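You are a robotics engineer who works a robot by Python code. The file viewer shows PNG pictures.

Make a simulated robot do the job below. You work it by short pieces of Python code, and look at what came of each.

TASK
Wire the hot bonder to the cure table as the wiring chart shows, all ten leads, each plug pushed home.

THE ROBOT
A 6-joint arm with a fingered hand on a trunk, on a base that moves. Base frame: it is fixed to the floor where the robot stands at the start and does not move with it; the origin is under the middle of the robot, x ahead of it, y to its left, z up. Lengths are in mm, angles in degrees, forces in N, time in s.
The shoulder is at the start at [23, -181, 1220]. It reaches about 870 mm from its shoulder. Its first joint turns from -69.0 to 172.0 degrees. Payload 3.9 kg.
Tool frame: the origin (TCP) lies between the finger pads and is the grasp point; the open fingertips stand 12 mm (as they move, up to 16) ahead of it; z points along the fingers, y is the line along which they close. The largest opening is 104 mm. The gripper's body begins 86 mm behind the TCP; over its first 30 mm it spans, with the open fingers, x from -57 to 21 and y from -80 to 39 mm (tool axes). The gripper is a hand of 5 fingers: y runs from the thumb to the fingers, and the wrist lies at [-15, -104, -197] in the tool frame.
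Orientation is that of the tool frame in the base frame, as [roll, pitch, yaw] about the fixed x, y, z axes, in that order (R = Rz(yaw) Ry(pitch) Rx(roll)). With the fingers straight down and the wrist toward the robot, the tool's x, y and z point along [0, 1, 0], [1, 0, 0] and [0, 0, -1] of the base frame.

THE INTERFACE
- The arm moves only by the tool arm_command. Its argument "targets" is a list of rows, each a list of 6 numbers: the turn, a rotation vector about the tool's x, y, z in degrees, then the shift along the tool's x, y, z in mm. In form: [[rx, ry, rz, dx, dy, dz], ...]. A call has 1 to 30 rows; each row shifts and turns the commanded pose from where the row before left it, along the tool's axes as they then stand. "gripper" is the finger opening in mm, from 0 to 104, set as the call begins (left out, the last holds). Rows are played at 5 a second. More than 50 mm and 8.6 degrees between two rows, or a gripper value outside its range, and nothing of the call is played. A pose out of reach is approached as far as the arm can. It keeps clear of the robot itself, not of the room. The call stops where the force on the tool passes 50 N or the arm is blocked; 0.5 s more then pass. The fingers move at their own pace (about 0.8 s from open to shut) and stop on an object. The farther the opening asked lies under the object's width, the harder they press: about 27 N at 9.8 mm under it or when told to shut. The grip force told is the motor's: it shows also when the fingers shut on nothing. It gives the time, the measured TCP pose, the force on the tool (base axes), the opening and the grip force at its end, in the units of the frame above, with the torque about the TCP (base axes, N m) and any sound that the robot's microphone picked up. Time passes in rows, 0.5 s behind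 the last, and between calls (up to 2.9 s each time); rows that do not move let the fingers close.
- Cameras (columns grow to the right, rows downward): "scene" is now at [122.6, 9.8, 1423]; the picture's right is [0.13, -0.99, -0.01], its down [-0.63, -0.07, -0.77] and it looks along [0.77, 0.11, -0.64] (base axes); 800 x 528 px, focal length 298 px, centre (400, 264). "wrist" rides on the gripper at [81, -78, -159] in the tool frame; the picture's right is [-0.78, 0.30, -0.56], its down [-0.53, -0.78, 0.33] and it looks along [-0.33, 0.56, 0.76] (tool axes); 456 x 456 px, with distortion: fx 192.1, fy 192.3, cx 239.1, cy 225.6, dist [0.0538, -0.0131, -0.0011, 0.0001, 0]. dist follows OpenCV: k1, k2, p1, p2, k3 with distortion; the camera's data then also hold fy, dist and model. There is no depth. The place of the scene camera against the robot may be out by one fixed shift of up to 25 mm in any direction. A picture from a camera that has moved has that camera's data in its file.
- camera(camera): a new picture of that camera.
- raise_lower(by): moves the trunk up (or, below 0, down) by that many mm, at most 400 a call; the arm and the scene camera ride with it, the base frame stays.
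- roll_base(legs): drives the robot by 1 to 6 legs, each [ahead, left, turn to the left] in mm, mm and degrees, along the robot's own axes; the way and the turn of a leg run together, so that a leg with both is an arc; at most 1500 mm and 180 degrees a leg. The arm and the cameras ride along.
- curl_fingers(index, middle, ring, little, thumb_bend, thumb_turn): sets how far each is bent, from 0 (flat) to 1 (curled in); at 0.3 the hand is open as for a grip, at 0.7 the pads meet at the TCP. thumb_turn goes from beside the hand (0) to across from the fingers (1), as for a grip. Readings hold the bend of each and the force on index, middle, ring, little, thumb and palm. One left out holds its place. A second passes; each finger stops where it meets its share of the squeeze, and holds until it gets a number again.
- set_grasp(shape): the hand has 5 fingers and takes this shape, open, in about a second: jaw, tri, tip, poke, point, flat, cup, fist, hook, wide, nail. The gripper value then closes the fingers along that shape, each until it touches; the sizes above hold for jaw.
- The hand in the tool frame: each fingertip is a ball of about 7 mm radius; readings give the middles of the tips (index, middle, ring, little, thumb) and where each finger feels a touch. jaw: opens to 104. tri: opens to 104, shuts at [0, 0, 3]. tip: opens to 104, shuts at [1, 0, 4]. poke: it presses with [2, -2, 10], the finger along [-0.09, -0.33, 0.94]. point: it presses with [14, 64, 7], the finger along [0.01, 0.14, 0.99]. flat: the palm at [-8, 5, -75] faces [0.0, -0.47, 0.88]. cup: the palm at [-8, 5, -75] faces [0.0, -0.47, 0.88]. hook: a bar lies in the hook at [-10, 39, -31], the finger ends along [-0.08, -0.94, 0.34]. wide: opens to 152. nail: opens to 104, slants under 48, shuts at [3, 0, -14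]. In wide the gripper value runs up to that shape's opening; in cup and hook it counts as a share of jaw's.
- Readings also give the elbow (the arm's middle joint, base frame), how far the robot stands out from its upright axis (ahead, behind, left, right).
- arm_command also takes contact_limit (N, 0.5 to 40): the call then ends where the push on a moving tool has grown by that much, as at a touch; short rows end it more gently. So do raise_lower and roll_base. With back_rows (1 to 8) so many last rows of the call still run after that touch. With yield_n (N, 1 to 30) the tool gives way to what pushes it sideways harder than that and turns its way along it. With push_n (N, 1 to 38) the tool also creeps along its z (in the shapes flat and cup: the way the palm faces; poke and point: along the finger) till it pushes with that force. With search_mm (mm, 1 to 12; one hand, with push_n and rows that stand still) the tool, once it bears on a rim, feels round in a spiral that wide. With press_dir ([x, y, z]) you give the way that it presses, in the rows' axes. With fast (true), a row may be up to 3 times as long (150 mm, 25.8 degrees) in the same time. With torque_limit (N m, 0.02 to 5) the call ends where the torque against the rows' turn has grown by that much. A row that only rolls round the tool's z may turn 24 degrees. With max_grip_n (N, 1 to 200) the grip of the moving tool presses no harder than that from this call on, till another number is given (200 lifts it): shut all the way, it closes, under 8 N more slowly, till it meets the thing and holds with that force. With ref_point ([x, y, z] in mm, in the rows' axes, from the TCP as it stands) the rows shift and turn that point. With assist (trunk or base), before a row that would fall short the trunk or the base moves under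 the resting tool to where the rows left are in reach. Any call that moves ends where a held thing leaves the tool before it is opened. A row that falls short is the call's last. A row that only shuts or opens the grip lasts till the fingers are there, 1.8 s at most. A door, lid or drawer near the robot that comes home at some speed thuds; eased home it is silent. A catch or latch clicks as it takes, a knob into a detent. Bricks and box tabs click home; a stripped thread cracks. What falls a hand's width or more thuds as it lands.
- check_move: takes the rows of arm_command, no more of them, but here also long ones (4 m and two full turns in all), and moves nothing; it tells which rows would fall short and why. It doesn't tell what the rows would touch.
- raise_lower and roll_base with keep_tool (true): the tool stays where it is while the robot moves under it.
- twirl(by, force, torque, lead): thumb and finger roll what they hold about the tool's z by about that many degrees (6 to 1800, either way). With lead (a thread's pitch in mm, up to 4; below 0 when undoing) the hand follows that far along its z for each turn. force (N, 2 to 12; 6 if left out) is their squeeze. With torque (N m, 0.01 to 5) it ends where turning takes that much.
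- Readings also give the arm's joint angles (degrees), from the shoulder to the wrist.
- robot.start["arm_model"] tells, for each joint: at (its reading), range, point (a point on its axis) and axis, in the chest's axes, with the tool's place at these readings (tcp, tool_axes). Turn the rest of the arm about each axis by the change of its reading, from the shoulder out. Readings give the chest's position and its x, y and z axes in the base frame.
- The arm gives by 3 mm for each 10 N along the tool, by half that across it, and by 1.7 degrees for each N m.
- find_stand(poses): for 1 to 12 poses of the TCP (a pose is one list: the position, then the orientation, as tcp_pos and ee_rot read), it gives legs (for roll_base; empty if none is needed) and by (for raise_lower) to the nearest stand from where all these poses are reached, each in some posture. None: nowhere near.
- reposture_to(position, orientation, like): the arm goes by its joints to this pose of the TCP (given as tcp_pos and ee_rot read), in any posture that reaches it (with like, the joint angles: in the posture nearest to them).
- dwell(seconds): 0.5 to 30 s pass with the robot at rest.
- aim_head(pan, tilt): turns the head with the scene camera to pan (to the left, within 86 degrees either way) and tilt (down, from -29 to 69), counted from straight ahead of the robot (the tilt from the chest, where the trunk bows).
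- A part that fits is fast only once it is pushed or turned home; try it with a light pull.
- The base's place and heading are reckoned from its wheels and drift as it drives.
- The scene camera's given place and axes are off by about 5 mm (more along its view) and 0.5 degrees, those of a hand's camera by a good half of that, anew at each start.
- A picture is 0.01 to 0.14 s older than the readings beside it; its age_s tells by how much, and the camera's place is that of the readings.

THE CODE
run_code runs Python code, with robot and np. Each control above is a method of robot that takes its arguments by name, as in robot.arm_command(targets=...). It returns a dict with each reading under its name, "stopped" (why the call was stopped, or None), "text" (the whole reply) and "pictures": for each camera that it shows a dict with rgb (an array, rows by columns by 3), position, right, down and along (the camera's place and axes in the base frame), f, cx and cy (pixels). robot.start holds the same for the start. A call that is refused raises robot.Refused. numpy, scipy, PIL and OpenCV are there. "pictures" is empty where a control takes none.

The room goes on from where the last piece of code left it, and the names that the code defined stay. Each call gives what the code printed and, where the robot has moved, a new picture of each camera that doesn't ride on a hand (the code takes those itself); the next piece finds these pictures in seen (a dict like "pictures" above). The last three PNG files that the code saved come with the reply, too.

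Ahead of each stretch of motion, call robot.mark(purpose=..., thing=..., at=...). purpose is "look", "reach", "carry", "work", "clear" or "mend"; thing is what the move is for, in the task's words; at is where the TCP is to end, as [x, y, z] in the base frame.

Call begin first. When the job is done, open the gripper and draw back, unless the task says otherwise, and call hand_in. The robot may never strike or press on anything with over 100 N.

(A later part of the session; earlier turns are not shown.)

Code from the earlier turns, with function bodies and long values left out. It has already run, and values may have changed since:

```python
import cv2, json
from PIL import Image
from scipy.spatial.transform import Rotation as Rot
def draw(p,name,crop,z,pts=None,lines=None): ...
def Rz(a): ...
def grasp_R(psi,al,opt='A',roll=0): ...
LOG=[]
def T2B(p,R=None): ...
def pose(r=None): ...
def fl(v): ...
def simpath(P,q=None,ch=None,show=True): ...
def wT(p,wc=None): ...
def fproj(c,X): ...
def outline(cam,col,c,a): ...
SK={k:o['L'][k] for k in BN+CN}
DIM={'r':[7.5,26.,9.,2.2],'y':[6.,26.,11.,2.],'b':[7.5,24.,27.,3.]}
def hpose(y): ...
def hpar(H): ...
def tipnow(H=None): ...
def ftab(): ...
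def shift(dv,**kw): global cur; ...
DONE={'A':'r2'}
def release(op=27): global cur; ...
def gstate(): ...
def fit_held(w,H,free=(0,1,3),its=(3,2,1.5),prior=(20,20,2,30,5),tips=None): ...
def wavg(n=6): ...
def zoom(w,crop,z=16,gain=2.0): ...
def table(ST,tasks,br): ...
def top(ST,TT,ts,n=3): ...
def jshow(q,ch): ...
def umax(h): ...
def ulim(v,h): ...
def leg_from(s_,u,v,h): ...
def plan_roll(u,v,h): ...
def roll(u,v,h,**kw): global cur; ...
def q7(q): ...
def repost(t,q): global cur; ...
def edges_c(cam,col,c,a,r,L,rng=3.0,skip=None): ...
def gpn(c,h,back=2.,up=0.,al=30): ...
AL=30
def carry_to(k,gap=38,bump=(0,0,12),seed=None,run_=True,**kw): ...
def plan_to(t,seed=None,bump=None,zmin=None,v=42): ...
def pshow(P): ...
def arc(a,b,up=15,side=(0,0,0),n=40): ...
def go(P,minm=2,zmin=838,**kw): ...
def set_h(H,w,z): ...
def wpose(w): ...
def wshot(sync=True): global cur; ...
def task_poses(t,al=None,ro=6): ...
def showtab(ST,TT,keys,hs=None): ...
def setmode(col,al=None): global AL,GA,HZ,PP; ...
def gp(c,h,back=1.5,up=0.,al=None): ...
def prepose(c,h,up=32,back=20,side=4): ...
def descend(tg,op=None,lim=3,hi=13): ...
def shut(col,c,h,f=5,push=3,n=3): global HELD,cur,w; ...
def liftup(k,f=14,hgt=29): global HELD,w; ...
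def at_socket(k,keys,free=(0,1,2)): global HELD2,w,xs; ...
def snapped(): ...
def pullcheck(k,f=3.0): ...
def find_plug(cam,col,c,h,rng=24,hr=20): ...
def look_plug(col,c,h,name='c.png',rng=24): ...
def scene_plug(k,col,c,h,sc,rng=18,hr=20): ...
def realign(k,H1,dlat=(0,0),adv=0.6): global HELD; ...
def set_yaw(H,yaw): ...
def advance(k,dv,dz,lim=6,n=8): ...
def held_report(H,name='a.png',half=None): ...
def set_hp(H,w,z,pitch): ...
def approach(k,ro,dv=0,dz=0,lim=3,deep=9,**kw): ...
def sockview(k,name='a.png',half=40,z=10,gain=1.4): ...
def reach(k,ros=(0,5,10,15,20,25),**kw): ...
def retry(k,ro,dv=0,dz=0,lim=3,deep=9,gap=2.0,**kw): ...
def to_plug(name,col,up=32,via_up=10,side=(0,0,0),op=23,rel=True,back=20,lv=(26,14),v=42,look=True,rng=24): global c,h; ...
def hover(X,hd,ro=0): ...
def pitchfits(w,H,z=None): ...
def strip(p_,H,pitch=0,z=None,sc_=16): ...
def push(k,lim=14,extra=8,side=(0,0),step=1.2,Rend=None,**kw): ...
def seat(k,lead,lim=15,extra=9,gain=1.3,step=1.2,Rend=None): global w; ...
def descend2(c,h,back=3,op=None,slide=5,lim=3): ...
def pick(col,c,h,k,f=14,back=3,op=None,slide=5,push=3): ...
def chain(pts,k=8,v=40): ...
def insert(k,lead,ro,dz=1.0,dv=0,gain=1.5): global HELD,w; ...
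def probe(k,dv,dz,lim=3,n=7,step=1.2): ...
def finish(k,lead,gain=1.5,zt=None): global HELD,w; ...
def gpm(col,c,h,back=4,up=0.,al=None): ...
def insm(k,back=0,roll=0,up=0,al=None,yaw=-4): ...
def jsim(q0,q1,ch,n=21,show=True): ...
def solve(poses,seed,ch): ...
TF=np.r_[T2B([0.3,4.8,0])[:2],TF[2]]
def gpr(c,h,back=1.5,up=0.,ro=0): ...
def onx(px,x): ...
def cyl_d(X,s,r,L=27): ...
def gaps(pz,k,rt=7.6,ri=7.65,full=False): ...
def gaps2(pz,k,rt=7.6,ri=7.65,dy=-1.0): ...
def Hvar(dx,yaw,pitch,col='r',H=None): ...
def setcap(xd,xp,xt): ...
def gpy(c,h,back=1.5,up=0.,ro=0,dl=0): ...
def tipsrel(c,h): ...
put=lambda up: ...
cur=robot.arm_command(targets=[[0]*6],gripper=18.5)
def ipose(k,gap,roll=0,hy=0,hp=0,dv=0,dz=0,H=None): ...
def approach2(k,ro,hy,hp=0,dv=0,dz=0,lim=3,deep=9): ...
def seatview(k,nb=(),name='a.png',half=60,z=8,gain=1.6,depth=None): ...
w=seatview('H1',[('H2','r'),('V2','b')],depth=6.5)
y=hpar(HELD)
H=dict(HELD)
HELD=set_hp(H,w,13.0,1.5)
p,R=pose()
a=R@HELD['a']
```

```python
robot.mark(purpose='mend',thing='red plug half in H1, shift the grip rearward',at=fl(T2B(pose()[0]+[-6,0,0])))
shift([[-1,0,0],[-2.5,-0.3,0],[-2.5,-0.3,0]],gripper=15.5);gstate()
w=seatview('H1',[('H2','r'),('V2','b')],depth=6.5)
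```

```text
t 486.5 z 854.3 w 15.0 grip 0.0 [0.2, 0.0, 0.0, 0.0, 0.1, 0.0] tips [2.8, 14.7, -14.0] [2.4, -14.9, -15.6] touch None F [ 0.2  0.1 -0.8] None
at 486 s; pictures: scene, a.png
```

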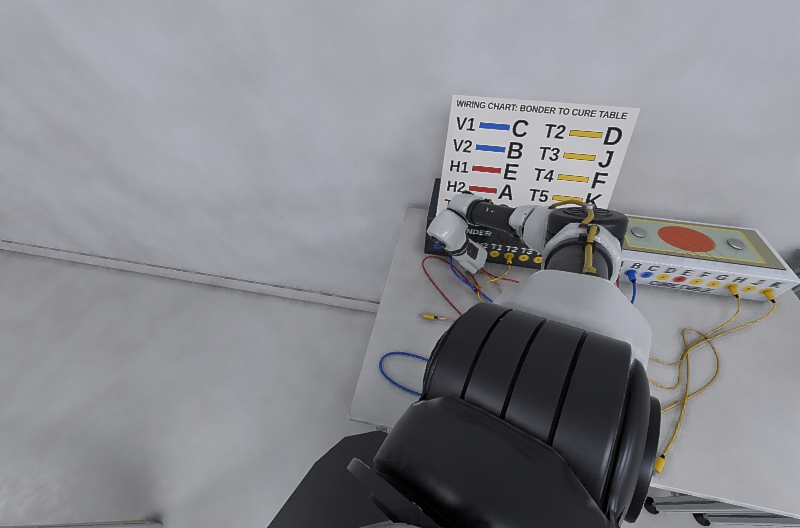

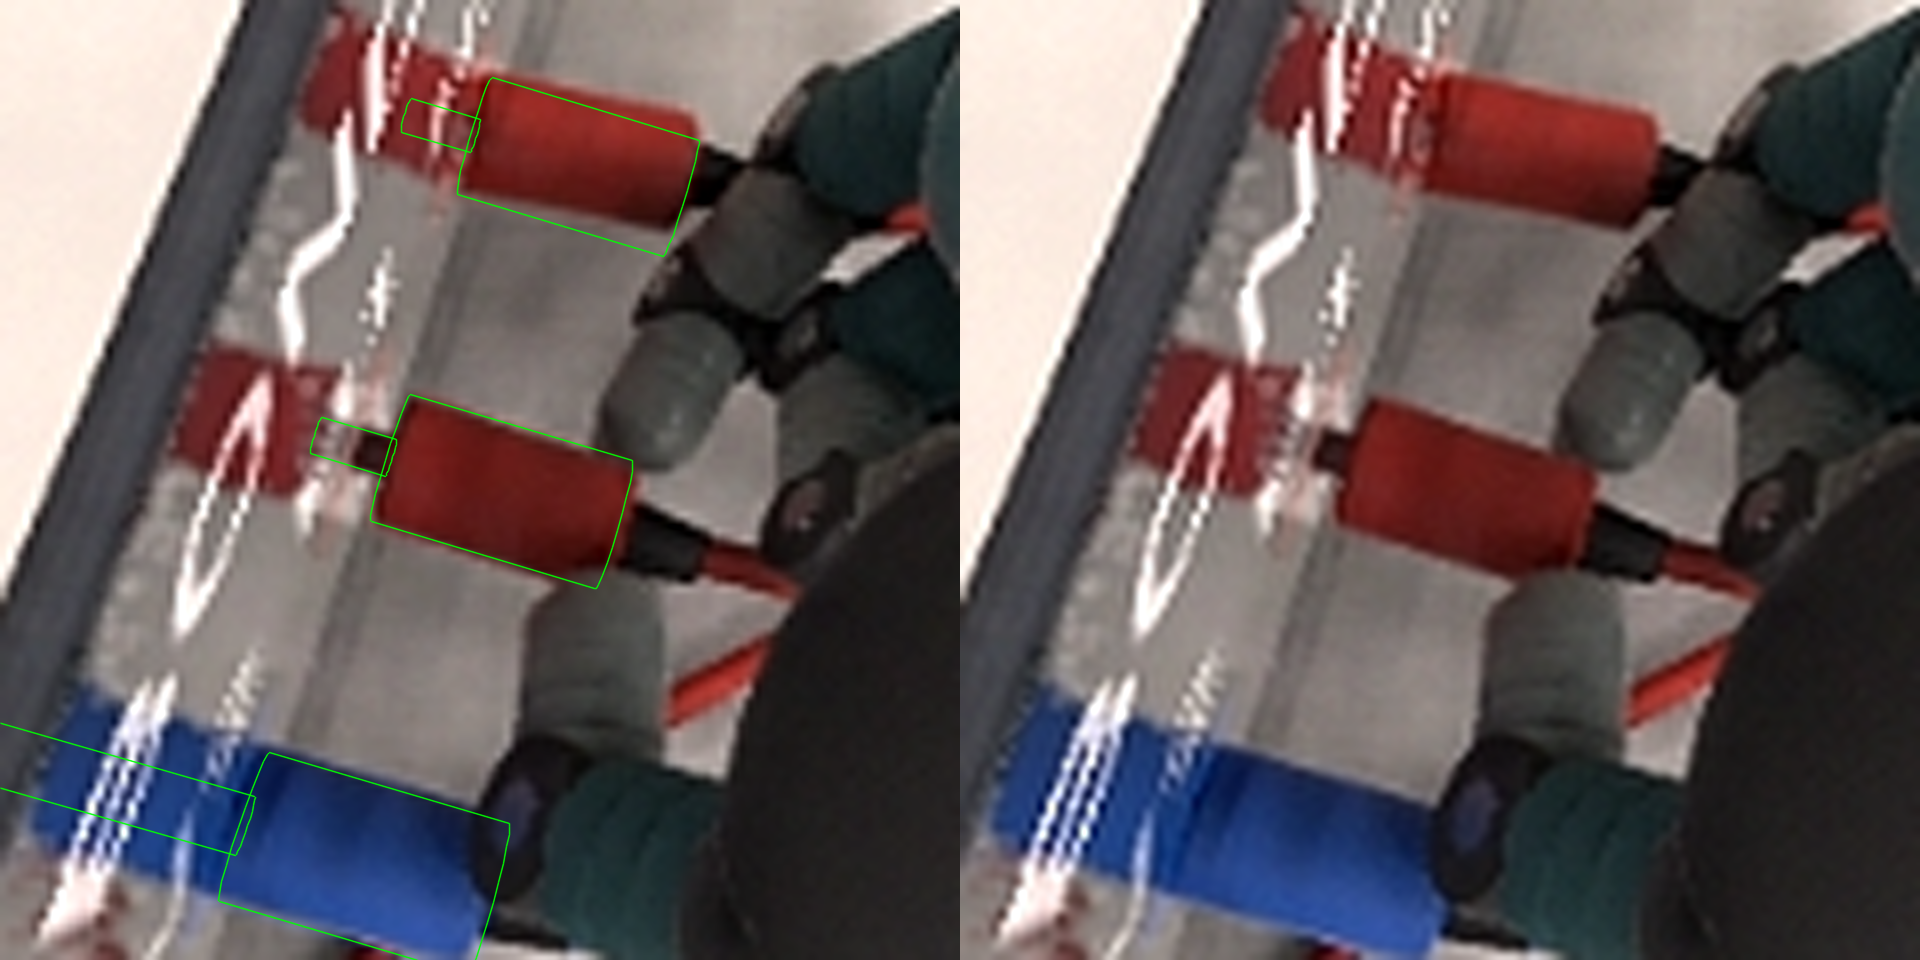

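```python
def tipsT():
    p,R=pose();return p+np.array(cur['fingertips'])[[0,4]]@R.T
p,R=pose();H=dict(col='r',c=R.T@(SK['H1']+[-16.2,0.3,0]-p),a=R.T@np.array([1.,0,0]));H1,y1,e1,_=fit_held(w,H,its=(3,2,1.5))
cc=p+R@H1['c'];aa=R@H1['a'];print(y1.round(1),e1,(cc-SK['H1']).round(1),np.degrees([np.arctan2(aa[1],aa[0]),np.arcsin(aa[2])]).round(1))
print((tipsT()-SK['H1']).round(1))
```

```text
[ 8.6  0.8 12.   2.   0.5] 0.07676466153687045 [-16.7   0.5   0. ] [-1.8 -0.4]
[[-29.9 -14.2  -1.6]
 [-29.   14.2   6.8]]
at 486 s; pictures: none, as the robot has not moved
```

```python
shift([[-3.6,0.3,-0.8],[-3.4,0.3,-1.6]])
cur=robot.arm_command(targets=[[0]*6],gripper=0,max_grip_n=4);gstate()
w=seatview('H1',[('H2','r'),('V2','b')],depth=6.5);print((tipsT()-SK['H1']).round(1))
```

```text
t 488.5 z 850.8 w 5.0 grip 3.0 [3.1, 0.0, 0.0, 0.1, 2.2, 0.0] tips [3.6, 8.3, -13.7] [1.9, -11.8, -15.1] touch [[6.2, 3.1, -10.5], None, None, None, [6.2, -7.3, -10.6]] F [-0.5 -0.   0.3] None
[[-35.7  -7.2  -3.5]
 [-36.5  12.3   2. ]]
at 488 s; pictures: scene, a.png
```

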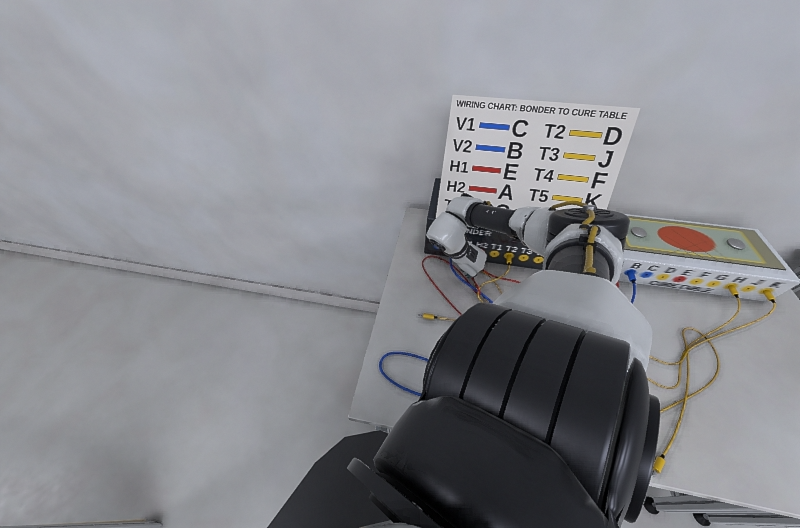

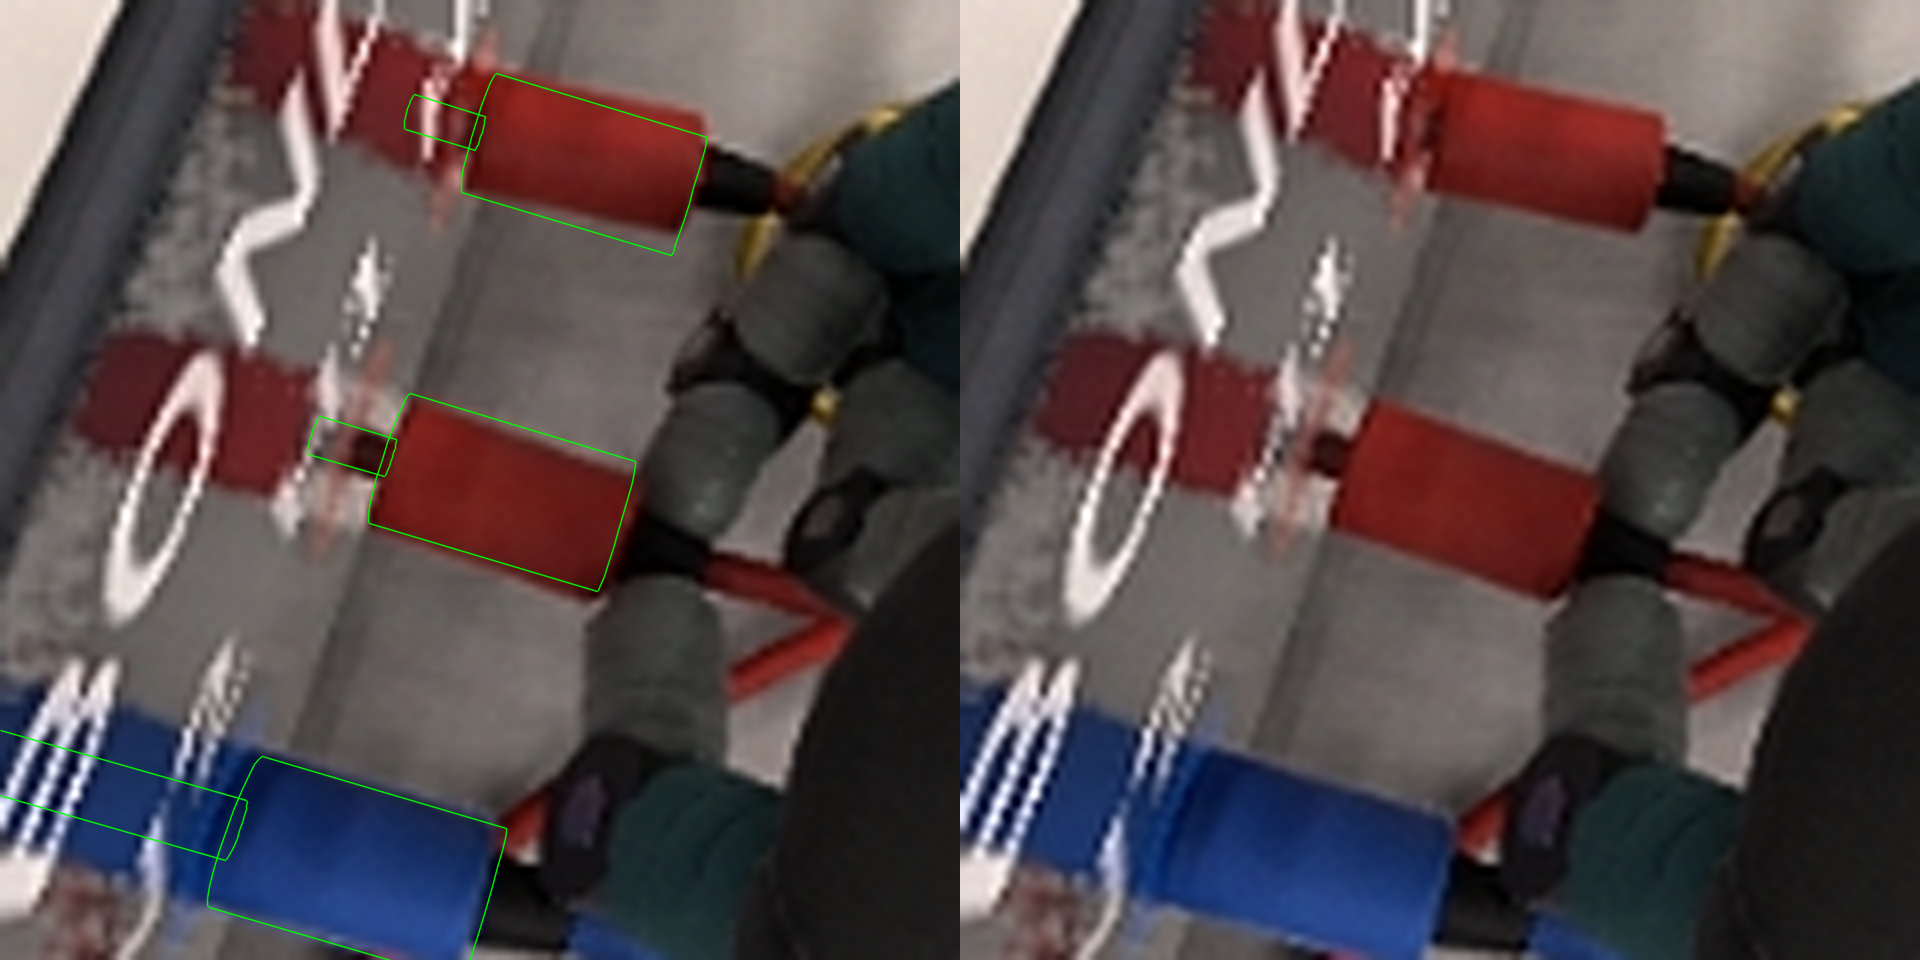

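```python
robot.mark(purpose='work',thing='press plug home in H1',at=fl(T2B(pose()[0]+[5,-1.5,0])))
shift([[0.6,-0.8,0.2],[0.9,-0.7,0.2]]+[[1.2,0,0]]*11,contact_limit=15,gripper=0,max_grip_n=10);gstate();print(snapped(),[l for l in cur['text'].split('\n') if 'sound' in l or 'heard' in l])
w=seatview('H1',[('H2','r'),('V2','b')]);print((tipsT()-SK['H1']).round(1))
```

```text
t 491.7 z 848.3 w 2.5 grip 10.1 [12.2, 0.0, 0.1, 0.0, 7.9, 0.0] tips [4.5, 7.9, -12.8] [1.1, -9.9, -16.9] touch [[9.2, 3.8, -9.7], None, None, None, [3.2, -4.6, -14.8]] F [-6.4  0.2 -0.2] stopped in row 13: the force on the tool changed by as much as was asked; the commanded pose now lies on the row's line, as far along as the tool got
True ['heard: snap']
[[-29.3 -10.4  -3.6]
 [-32.8   6.6   3. ]]
at 492 s; pictures: scene, a.png
```

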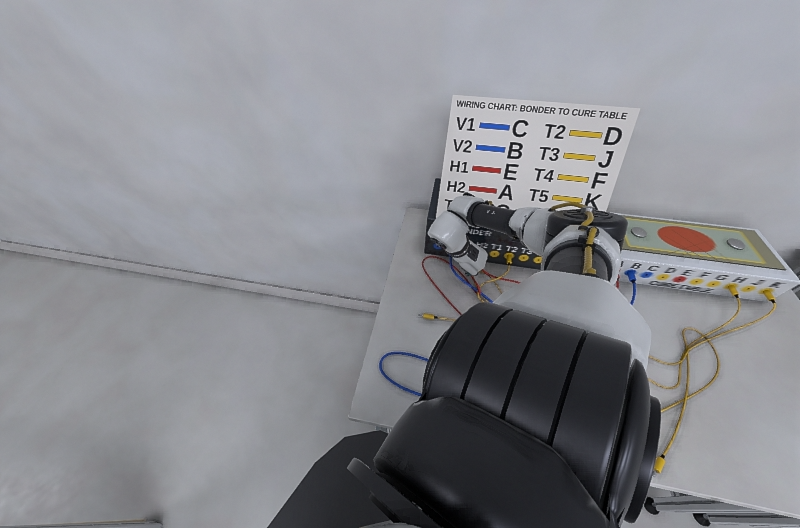

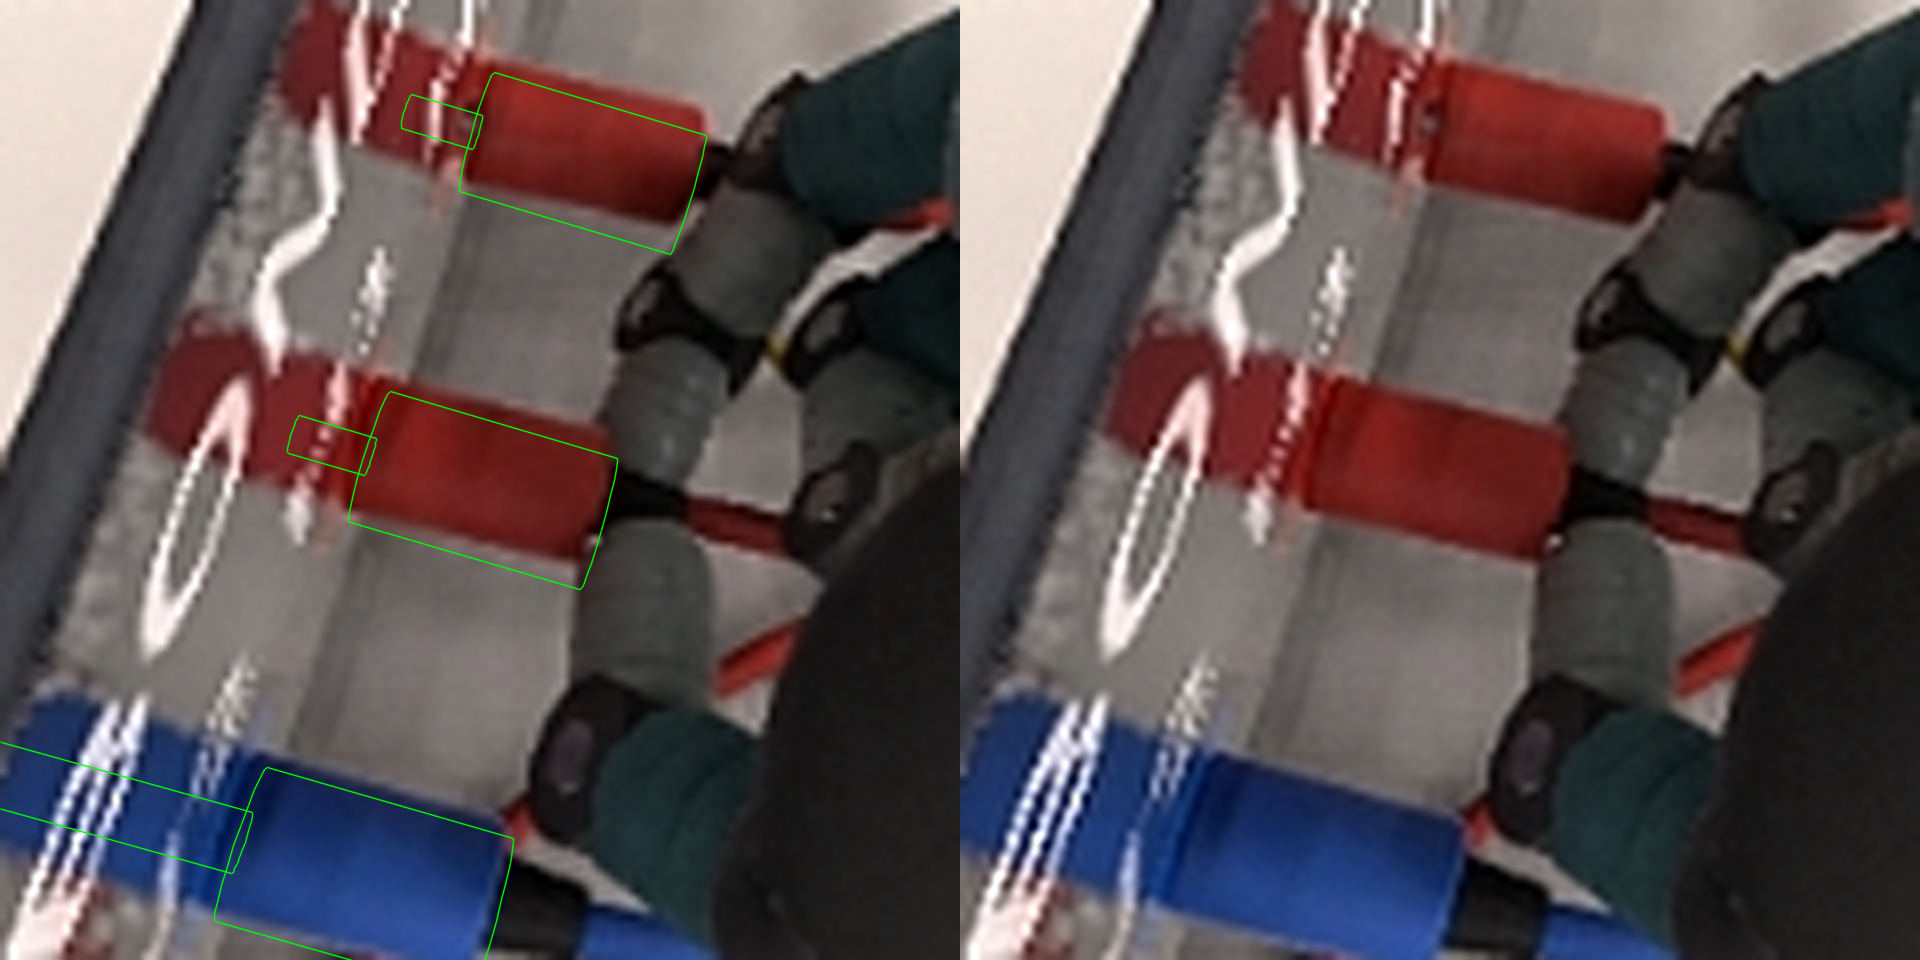

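```python
ok=pullcheck('H1');print(ok)
if ok: DONE['H1']='r1'
w=wshot();cam=wT(w);ims=[]
for k in ('H2','H1','V2'):
    m=fproj(cam,(SK[k]-[4,0,0])[None])[0].astype(int);ims.append(zoom(w,(m[0]-20,m[1]-20,m[0]+20,m[1]+20),14,1.8))
Image.fromarray(np.hstack(ims)).save('a.png')
```

```text
pull: from 6.4 to 6.0 moved -1.8 of 6.0
tip-socket [-2.9 -2.  -0.2] F [ 6.  -0.5  0.3] w 1.8 touch [[3.5, 2.6, -14.0], [2.3, -3.8, -16.1]] []
True
at 493 s; pictures: scene, a.png
```

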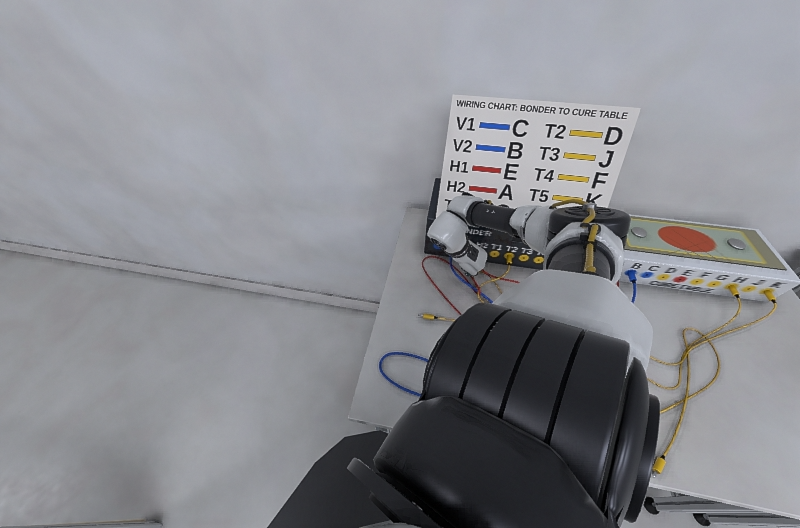

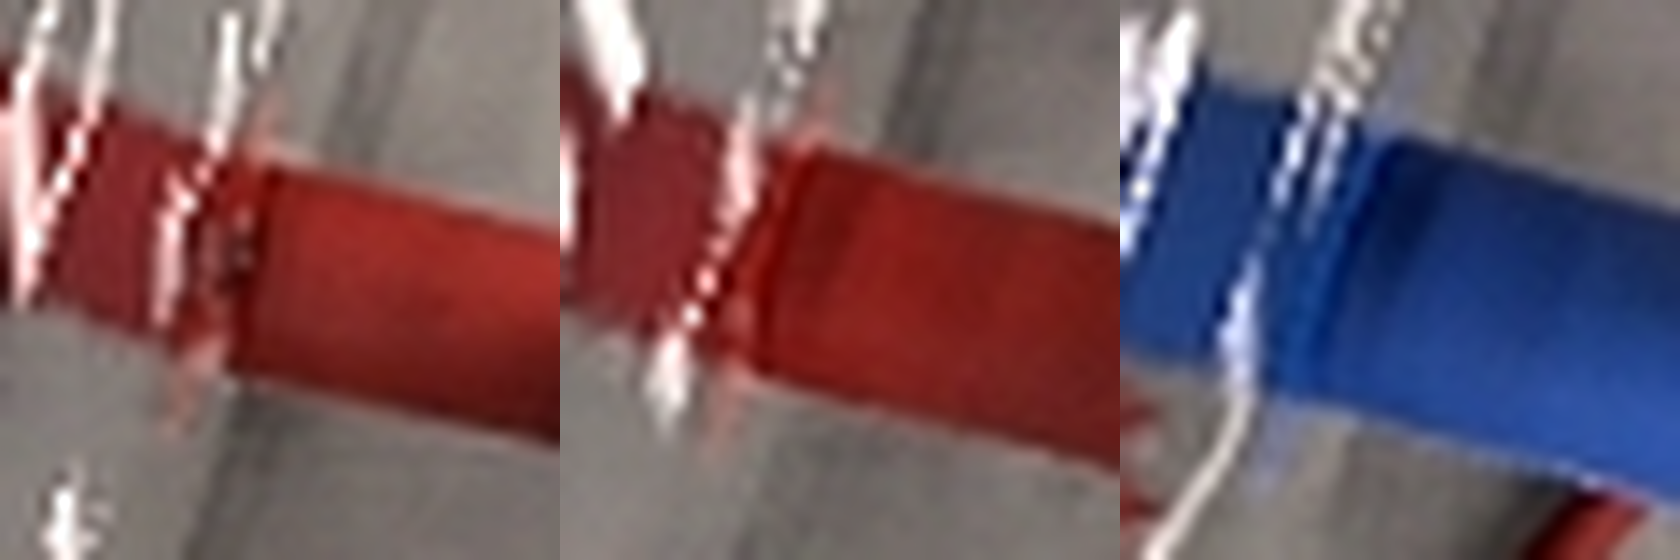

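```python
ims=[]
acc=np.mean([wshot()['rgb'].astype(float) for i in range(6)],0);w2=dict(w);w2['rgb']=acc
for k,hf in (('H2',18),('T2',15),('T5',10),('T6',10),('A',9),('B',9)):
    m=fproj(cam,(SK[k]-[8,0,0])[None])[0].astype(int);print(k,m)
    if m[1]-hf<0: continue
    ims.append(cv2.resize(zoom(w2,(m[0]-hf,m[1]-hf,m[0]+hf,m[1]+hf),14,1.6),(480,480),interpolation=cv2.INTER_CUBIC))
Image.fromarray(np.hstack(ims)).save('a.png')
for i,t_ in enumerate(LOG):
    if 'snap' in t_:
        g=lambda t_,key:[l for l in t_.split('\n') if l.startswith(key)][0]
        print(i,g(t_,'t:'),g(t_,'wrist_force'),'| next',g(LOG[i+1],'wrist_force'),g(t_,'tcp_pos'),g(LOG[i+1],'tcp_pos'))
```

```text
H2 [230 210]
T2 [251 145]
T5 [275  71]
T6 [281  51]
A [297   2]
B [302 -11]
28 t: 159.1 wrist_force: [-5.8, -2.4, -0.5] | next wrist_force: [2.2, -0.1, -2.3] tcp_pos: [714.3, 637.9, 850.5] tcp_pos: [710.7, 638.1, 850.8]
50 t: 229.3 wrist_force: [-7.6, -1.0, 1.5] | next wrist_force: [3.7, 2.0, -0.6] tcp_pos: [766.3, 426.9, 854.0] tcp_pos: [762.3, 425.6, 854.3]
59 t: 256.6 wrist_force: [-15.7, -1.7, 0.0] | next wrist_force: [8.8, 4.1, -2.0] tcp_pos: [776.4, 383.6, 852.8] tcp_pos: [771.6, 382.6, 853.8]
71 t: 290.9 wrist_force: [-7.6, -0.2, 1.1] | next wrist_force: [3.8, 0.5, -0.7] tcp_pos: [891.2, -103.7, 853.7] tcp_pos: [887.1, -103.1, 855.6]
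81 t: 314.5 wrist_force: [-8.7, 0.1, 0.3] | next wrist_force: [3.0, 0.7, -1.5] tcp_pos: [870.6, -21.9, 853.6] tcp_pos: [866.4, -21.4, 854.1]
96 t: 355.3 wrist_force: [-16.3, -5.0, 1.9] | next wrist_force: [3.8, 0.9, -0.8] tcp_pos: [810.3, 230.5, 851.5] tcp_pos: [808.4, 231.1, 852.2]
106 t: 387.0 wrist_force: [-8.1, -0.4, 1.2] | next wrist_force: [4.8, 1.5, -1.9] tcp_pos: [694.0, 716.1, 849.2] tcp_pos: [693.0, 716.0, 852.0]
116 t: 415.5 wrist_force: [-6.5, -0.2, 0.6] | next wrist_force: [3.4, 1.6, 0.5] tcp_pos: [738.4, 550.7, 852.0] tcp_pos: [734.4, 547.5, 852.1]
147 t: 491.7 wrist_force: [-6.3, -1.3, -0.2] | next wrist_force: [6.0, 0.9, 0.3] tcp_pos: [691.0, 674.6, 848.3] tcp_pos: [690.8, 676.1, 851.9]
at 493 s; pictures: a.png
```

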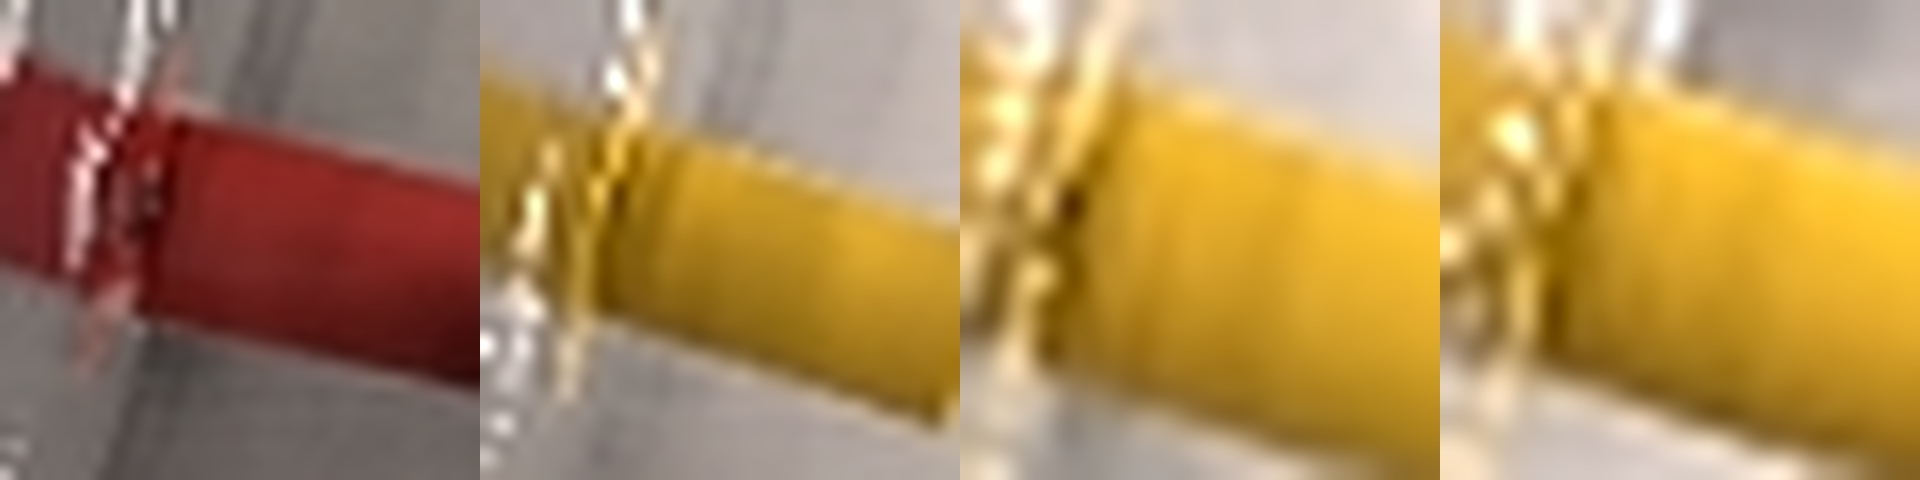

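```python
def fit_seated(w,k,col,gap=0.):
    p,R=pose();H=dict(col=col,c=R.T@(SK[k]+[-13.5-gap,0,0]-p),a=R.T@np.array([1.,0,0]));H1,y1,e1,_=fit_held(w,H,its=(3,2,1.5))
    cc=p+R@H1['c'];aa=R@H1['a'];print(k,'centre',(cc-SK[k]).round(1),'yaw,pitch',np.degrees([np.arctan2(aa[1],aa[0]),np.arcsin(aa[2])]).round(1),round(e1,2));return cc,aa
w=wshot();cc1,aa1=fit_seated(w,'H1','r');cc,aa=fit_seated(w,'H2','r');fit_seated(w,'V2','b');print((tipsT()-SK['H1']).round(1),ftab())
TB=np.array([2.8,-1.2,-14.4]) # mid of the nail tips when nearly shut
R=Rot.from_euler('x',12,degrees=True).as_matrix()@Rz(-1)@grasp_R(0,AL)
X=cc-aa*(13.5+7.0);X[2]=864.3;t=(X-R@TB,R);a=pose()
P=chain([a,(a[0]+[-5,0,19],a[1]),(t[0]+[-2,0,19],R),t],k=4,v=18);pshow(P);simpath(P)
```

```text
H1 centre [-13.3  -1.3  -0.3] yaw,pitch [2.3 0.6] 0.09
H2 centre [-14.5  -2.1  -0.5] yaw,pitch [5.2 1.3] 0.08
V2 centre [-13.7  -0.8  -0.2] yaw,pitch [0.7 0.2] 0.2
[[-32.4  -7.1  -2.7]
 [-34.7   7.1   2.5]] [ 6.04 -0.52  0.3 ]
[[821, 499, 874], [819, 488, 884], [819, 472, 883], [820, 456, 880], [821, 453, 869], [822, 453, 864]]
{'n': 6, 'err': np.float64(0.0), 'margin': [29.0, 68.0, 66.0, 30.0, 44.0, 154.0], 'clear': 39, 'sigma': 38, 'step': 6, 'zmin': 850, 'qend': [-32.0, 74.0, 68.0, -131.0, 63.0, -17.0]}
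at 493 s; pictures: none, as the robot has not moved
```

```python
release(16);a=pose()
P=chain([a,(a[0]+[-3,0,20],a[1]),(t[0]+[-2,0,20],R),t],k=4,v=18)
robot.mark(purpose='reach',thing='red plug in H2, to press it fully home',at=fl(T2B(t[0])))
go(P,contact_limit=4);gstate()
w=seatview('H2',[('H1','r')]);print((tipsT()-SK['H2']).round(1));cc,aa=fit_seated(w,'H2','r',1);fit_seated(w,'H1','r')
```

```text
{'n': 6, 'err': np.float64(0.0), 'margin': [29.0, 68.0, 66.0, 31.0, 44.0, 153.0], 'clear': 39, 'sigma': 38, 'step': 6, 'zmin': 850, 'qend': [-31.0, 74.0, 68.0, -131.0, 63.0, -17.0]}
t 498.7 z 849.3 w 16.5 grip 0.0 [0.0, 0.0, 0.0, 0.1, 0.0, 0.1] tips [3.0, 16.5, -14.3] [2.2, -16.6, -14.8] touch None F [0.2 0.3 0.3] None
[[-38.4 -22.9  -4.5]
 [-38.9   9.5   2.3]]
H2 centre [-14.1  -2.2  -0.5] yaw,pitch [5.6 1.1] 0.09
H1 centre [-13.2  -0.6  -0.1] yaw,pitch [1.  0.2] 0.19
at 499 s; pictures: scene, a.png
```

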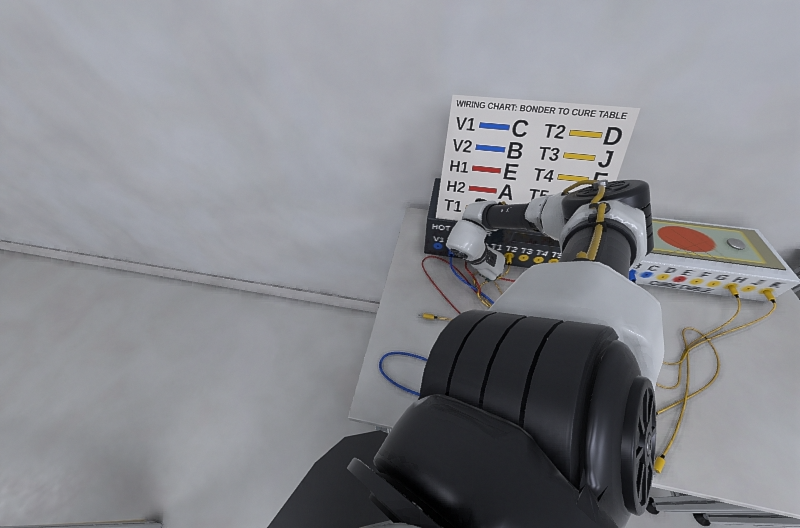

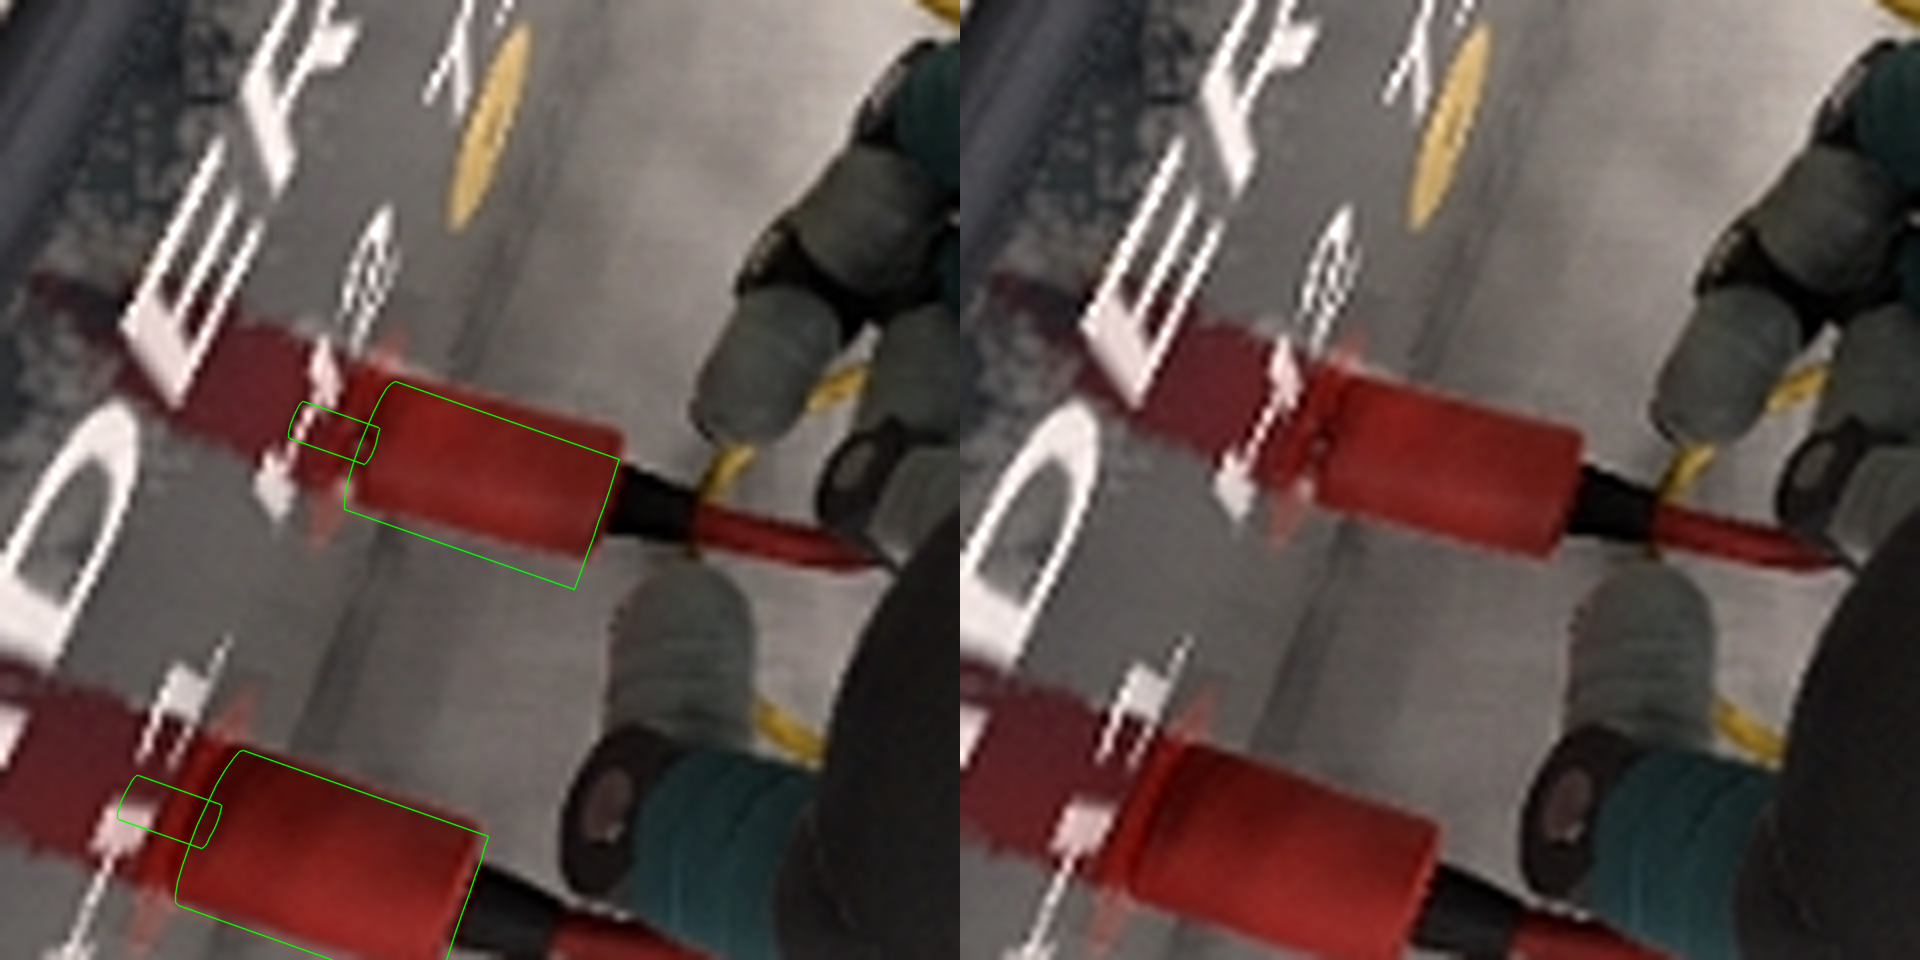

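```python
robot.mark(purpose='work',thing='press plug home in H2',at=fl(T2B(pose()[0]+[6,4,0])))
shift([[2.5,1.5,0.3],[0,0,0]],gripper=0,max_grip_n=8);gstate()
shift([[1.0,0.9,0.2]]*3+[[1.2,0,0]]*9,contact_limit=13);gstate();print([l for l in cur['text'].split('\n') if 'heard' in l])
w=seatview('H2',[('H1','r')]);print((tipsT()-SK['H2']).round(1));cc,aa=fit_seated(w,'H2','r',1);fit_seated(w,'H1','r')
```

```text
t 499.7 z 849.7 w 4.5 grip 8.0 [0.5, 0.0, 0.0, 0.1, 0.3, 0.1] tips [4.3, 7.3, -13.6] [2.5, -11.4, -15.1] touch [[2.9, 1.4, -12.4], None, None, None, [2.5, -4.9, -12.3]] F [ 0.8 -0.1  0.5] None
t 502.3 z 850.5 w 2.6 grip 8.1 [7.2, 0.1, 0.0, 0.1, 7.1, 0.0] tips [3.9, 6.0, -14.3] [1.8, -10.4, -15.9] touch [[4.5, 1.2, -11.7], None, None, None, [3.0, -5.8, -12.3]] F [-4.9 -0.2  0.5] stopped in row 11: the force on the tool changed by as much as was asked; the commanded pose now lies on the row's line, as far along as the tool got
[]
[[-32.4  -9.6  -1.9]
 [-34.8   6.4   2. ]]
H2 centre [-13.6  -0.8  -0.2] yaw,pitch [0.5 0.1] 0.05
H1 centre [-13.7  -1.1  -0.2] yaw,pitch [1.1 0.2] 0.17
at 502 s; pictures: scene, a.png
```

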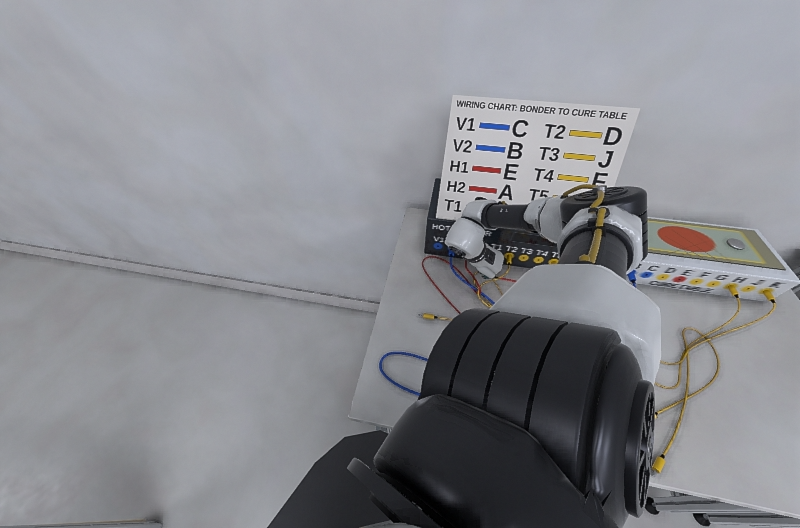

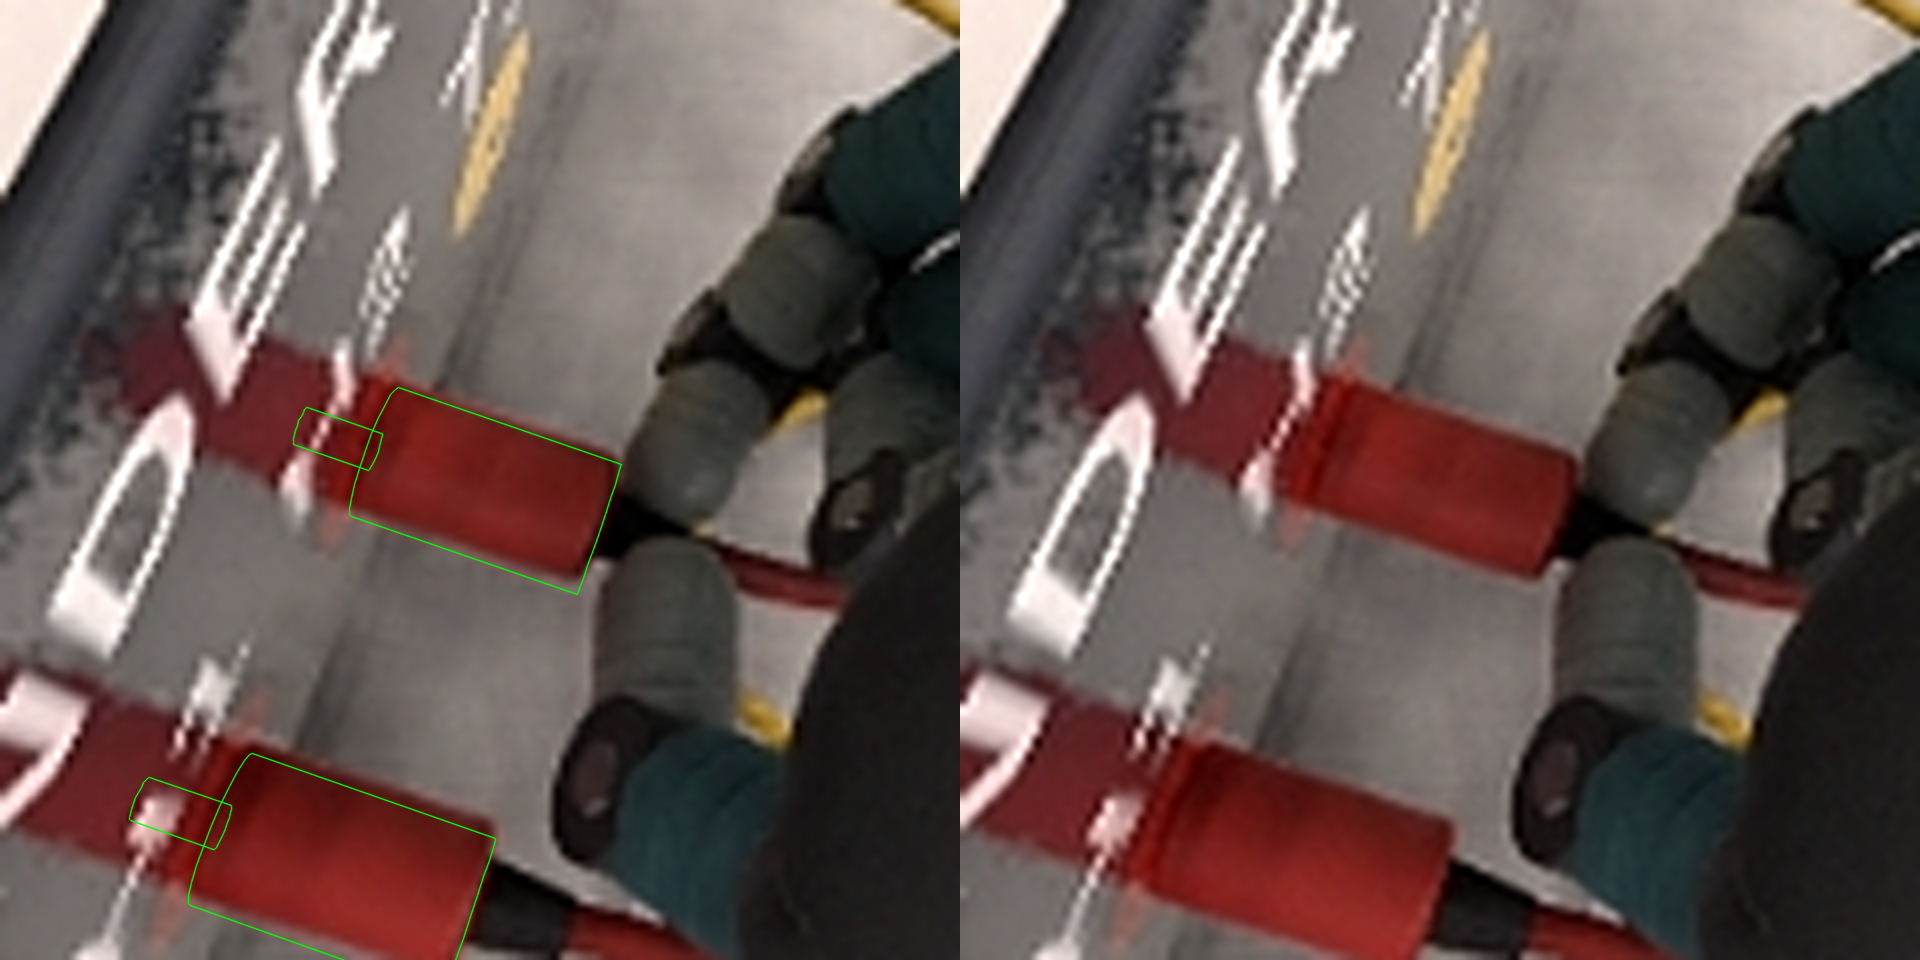

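```python
print(pullcheck('H2',1.2))
w=seatview('H2',[('H1','r')]);fit_seated(w,'H2','r',0);fit_seated(w,'H1','r')
Image.fromarray(w['rgb']).resize((912,912),Image.LANCZOS).save('b.png')
```

```text
pull: from 4.9 to 2.2 moved -2.1 of 3.9
tip-socket [-5.6 -2.2  1.1] F [ 2.2 -1.   0.2] w 2.0 touch [[4.4, 0.4, -10.9], [3.4, -4.9, -13.1]] []
True
H2 centre [-14.    0.4   0.1] yaw,pitch [-1.  -0.2] 0.07
H1 centre [-14.   -0.5  -0.1] yaw,pitch [1.1 0.2] 0.11
at 504 s; pictures: scene, a.png, b.png
```

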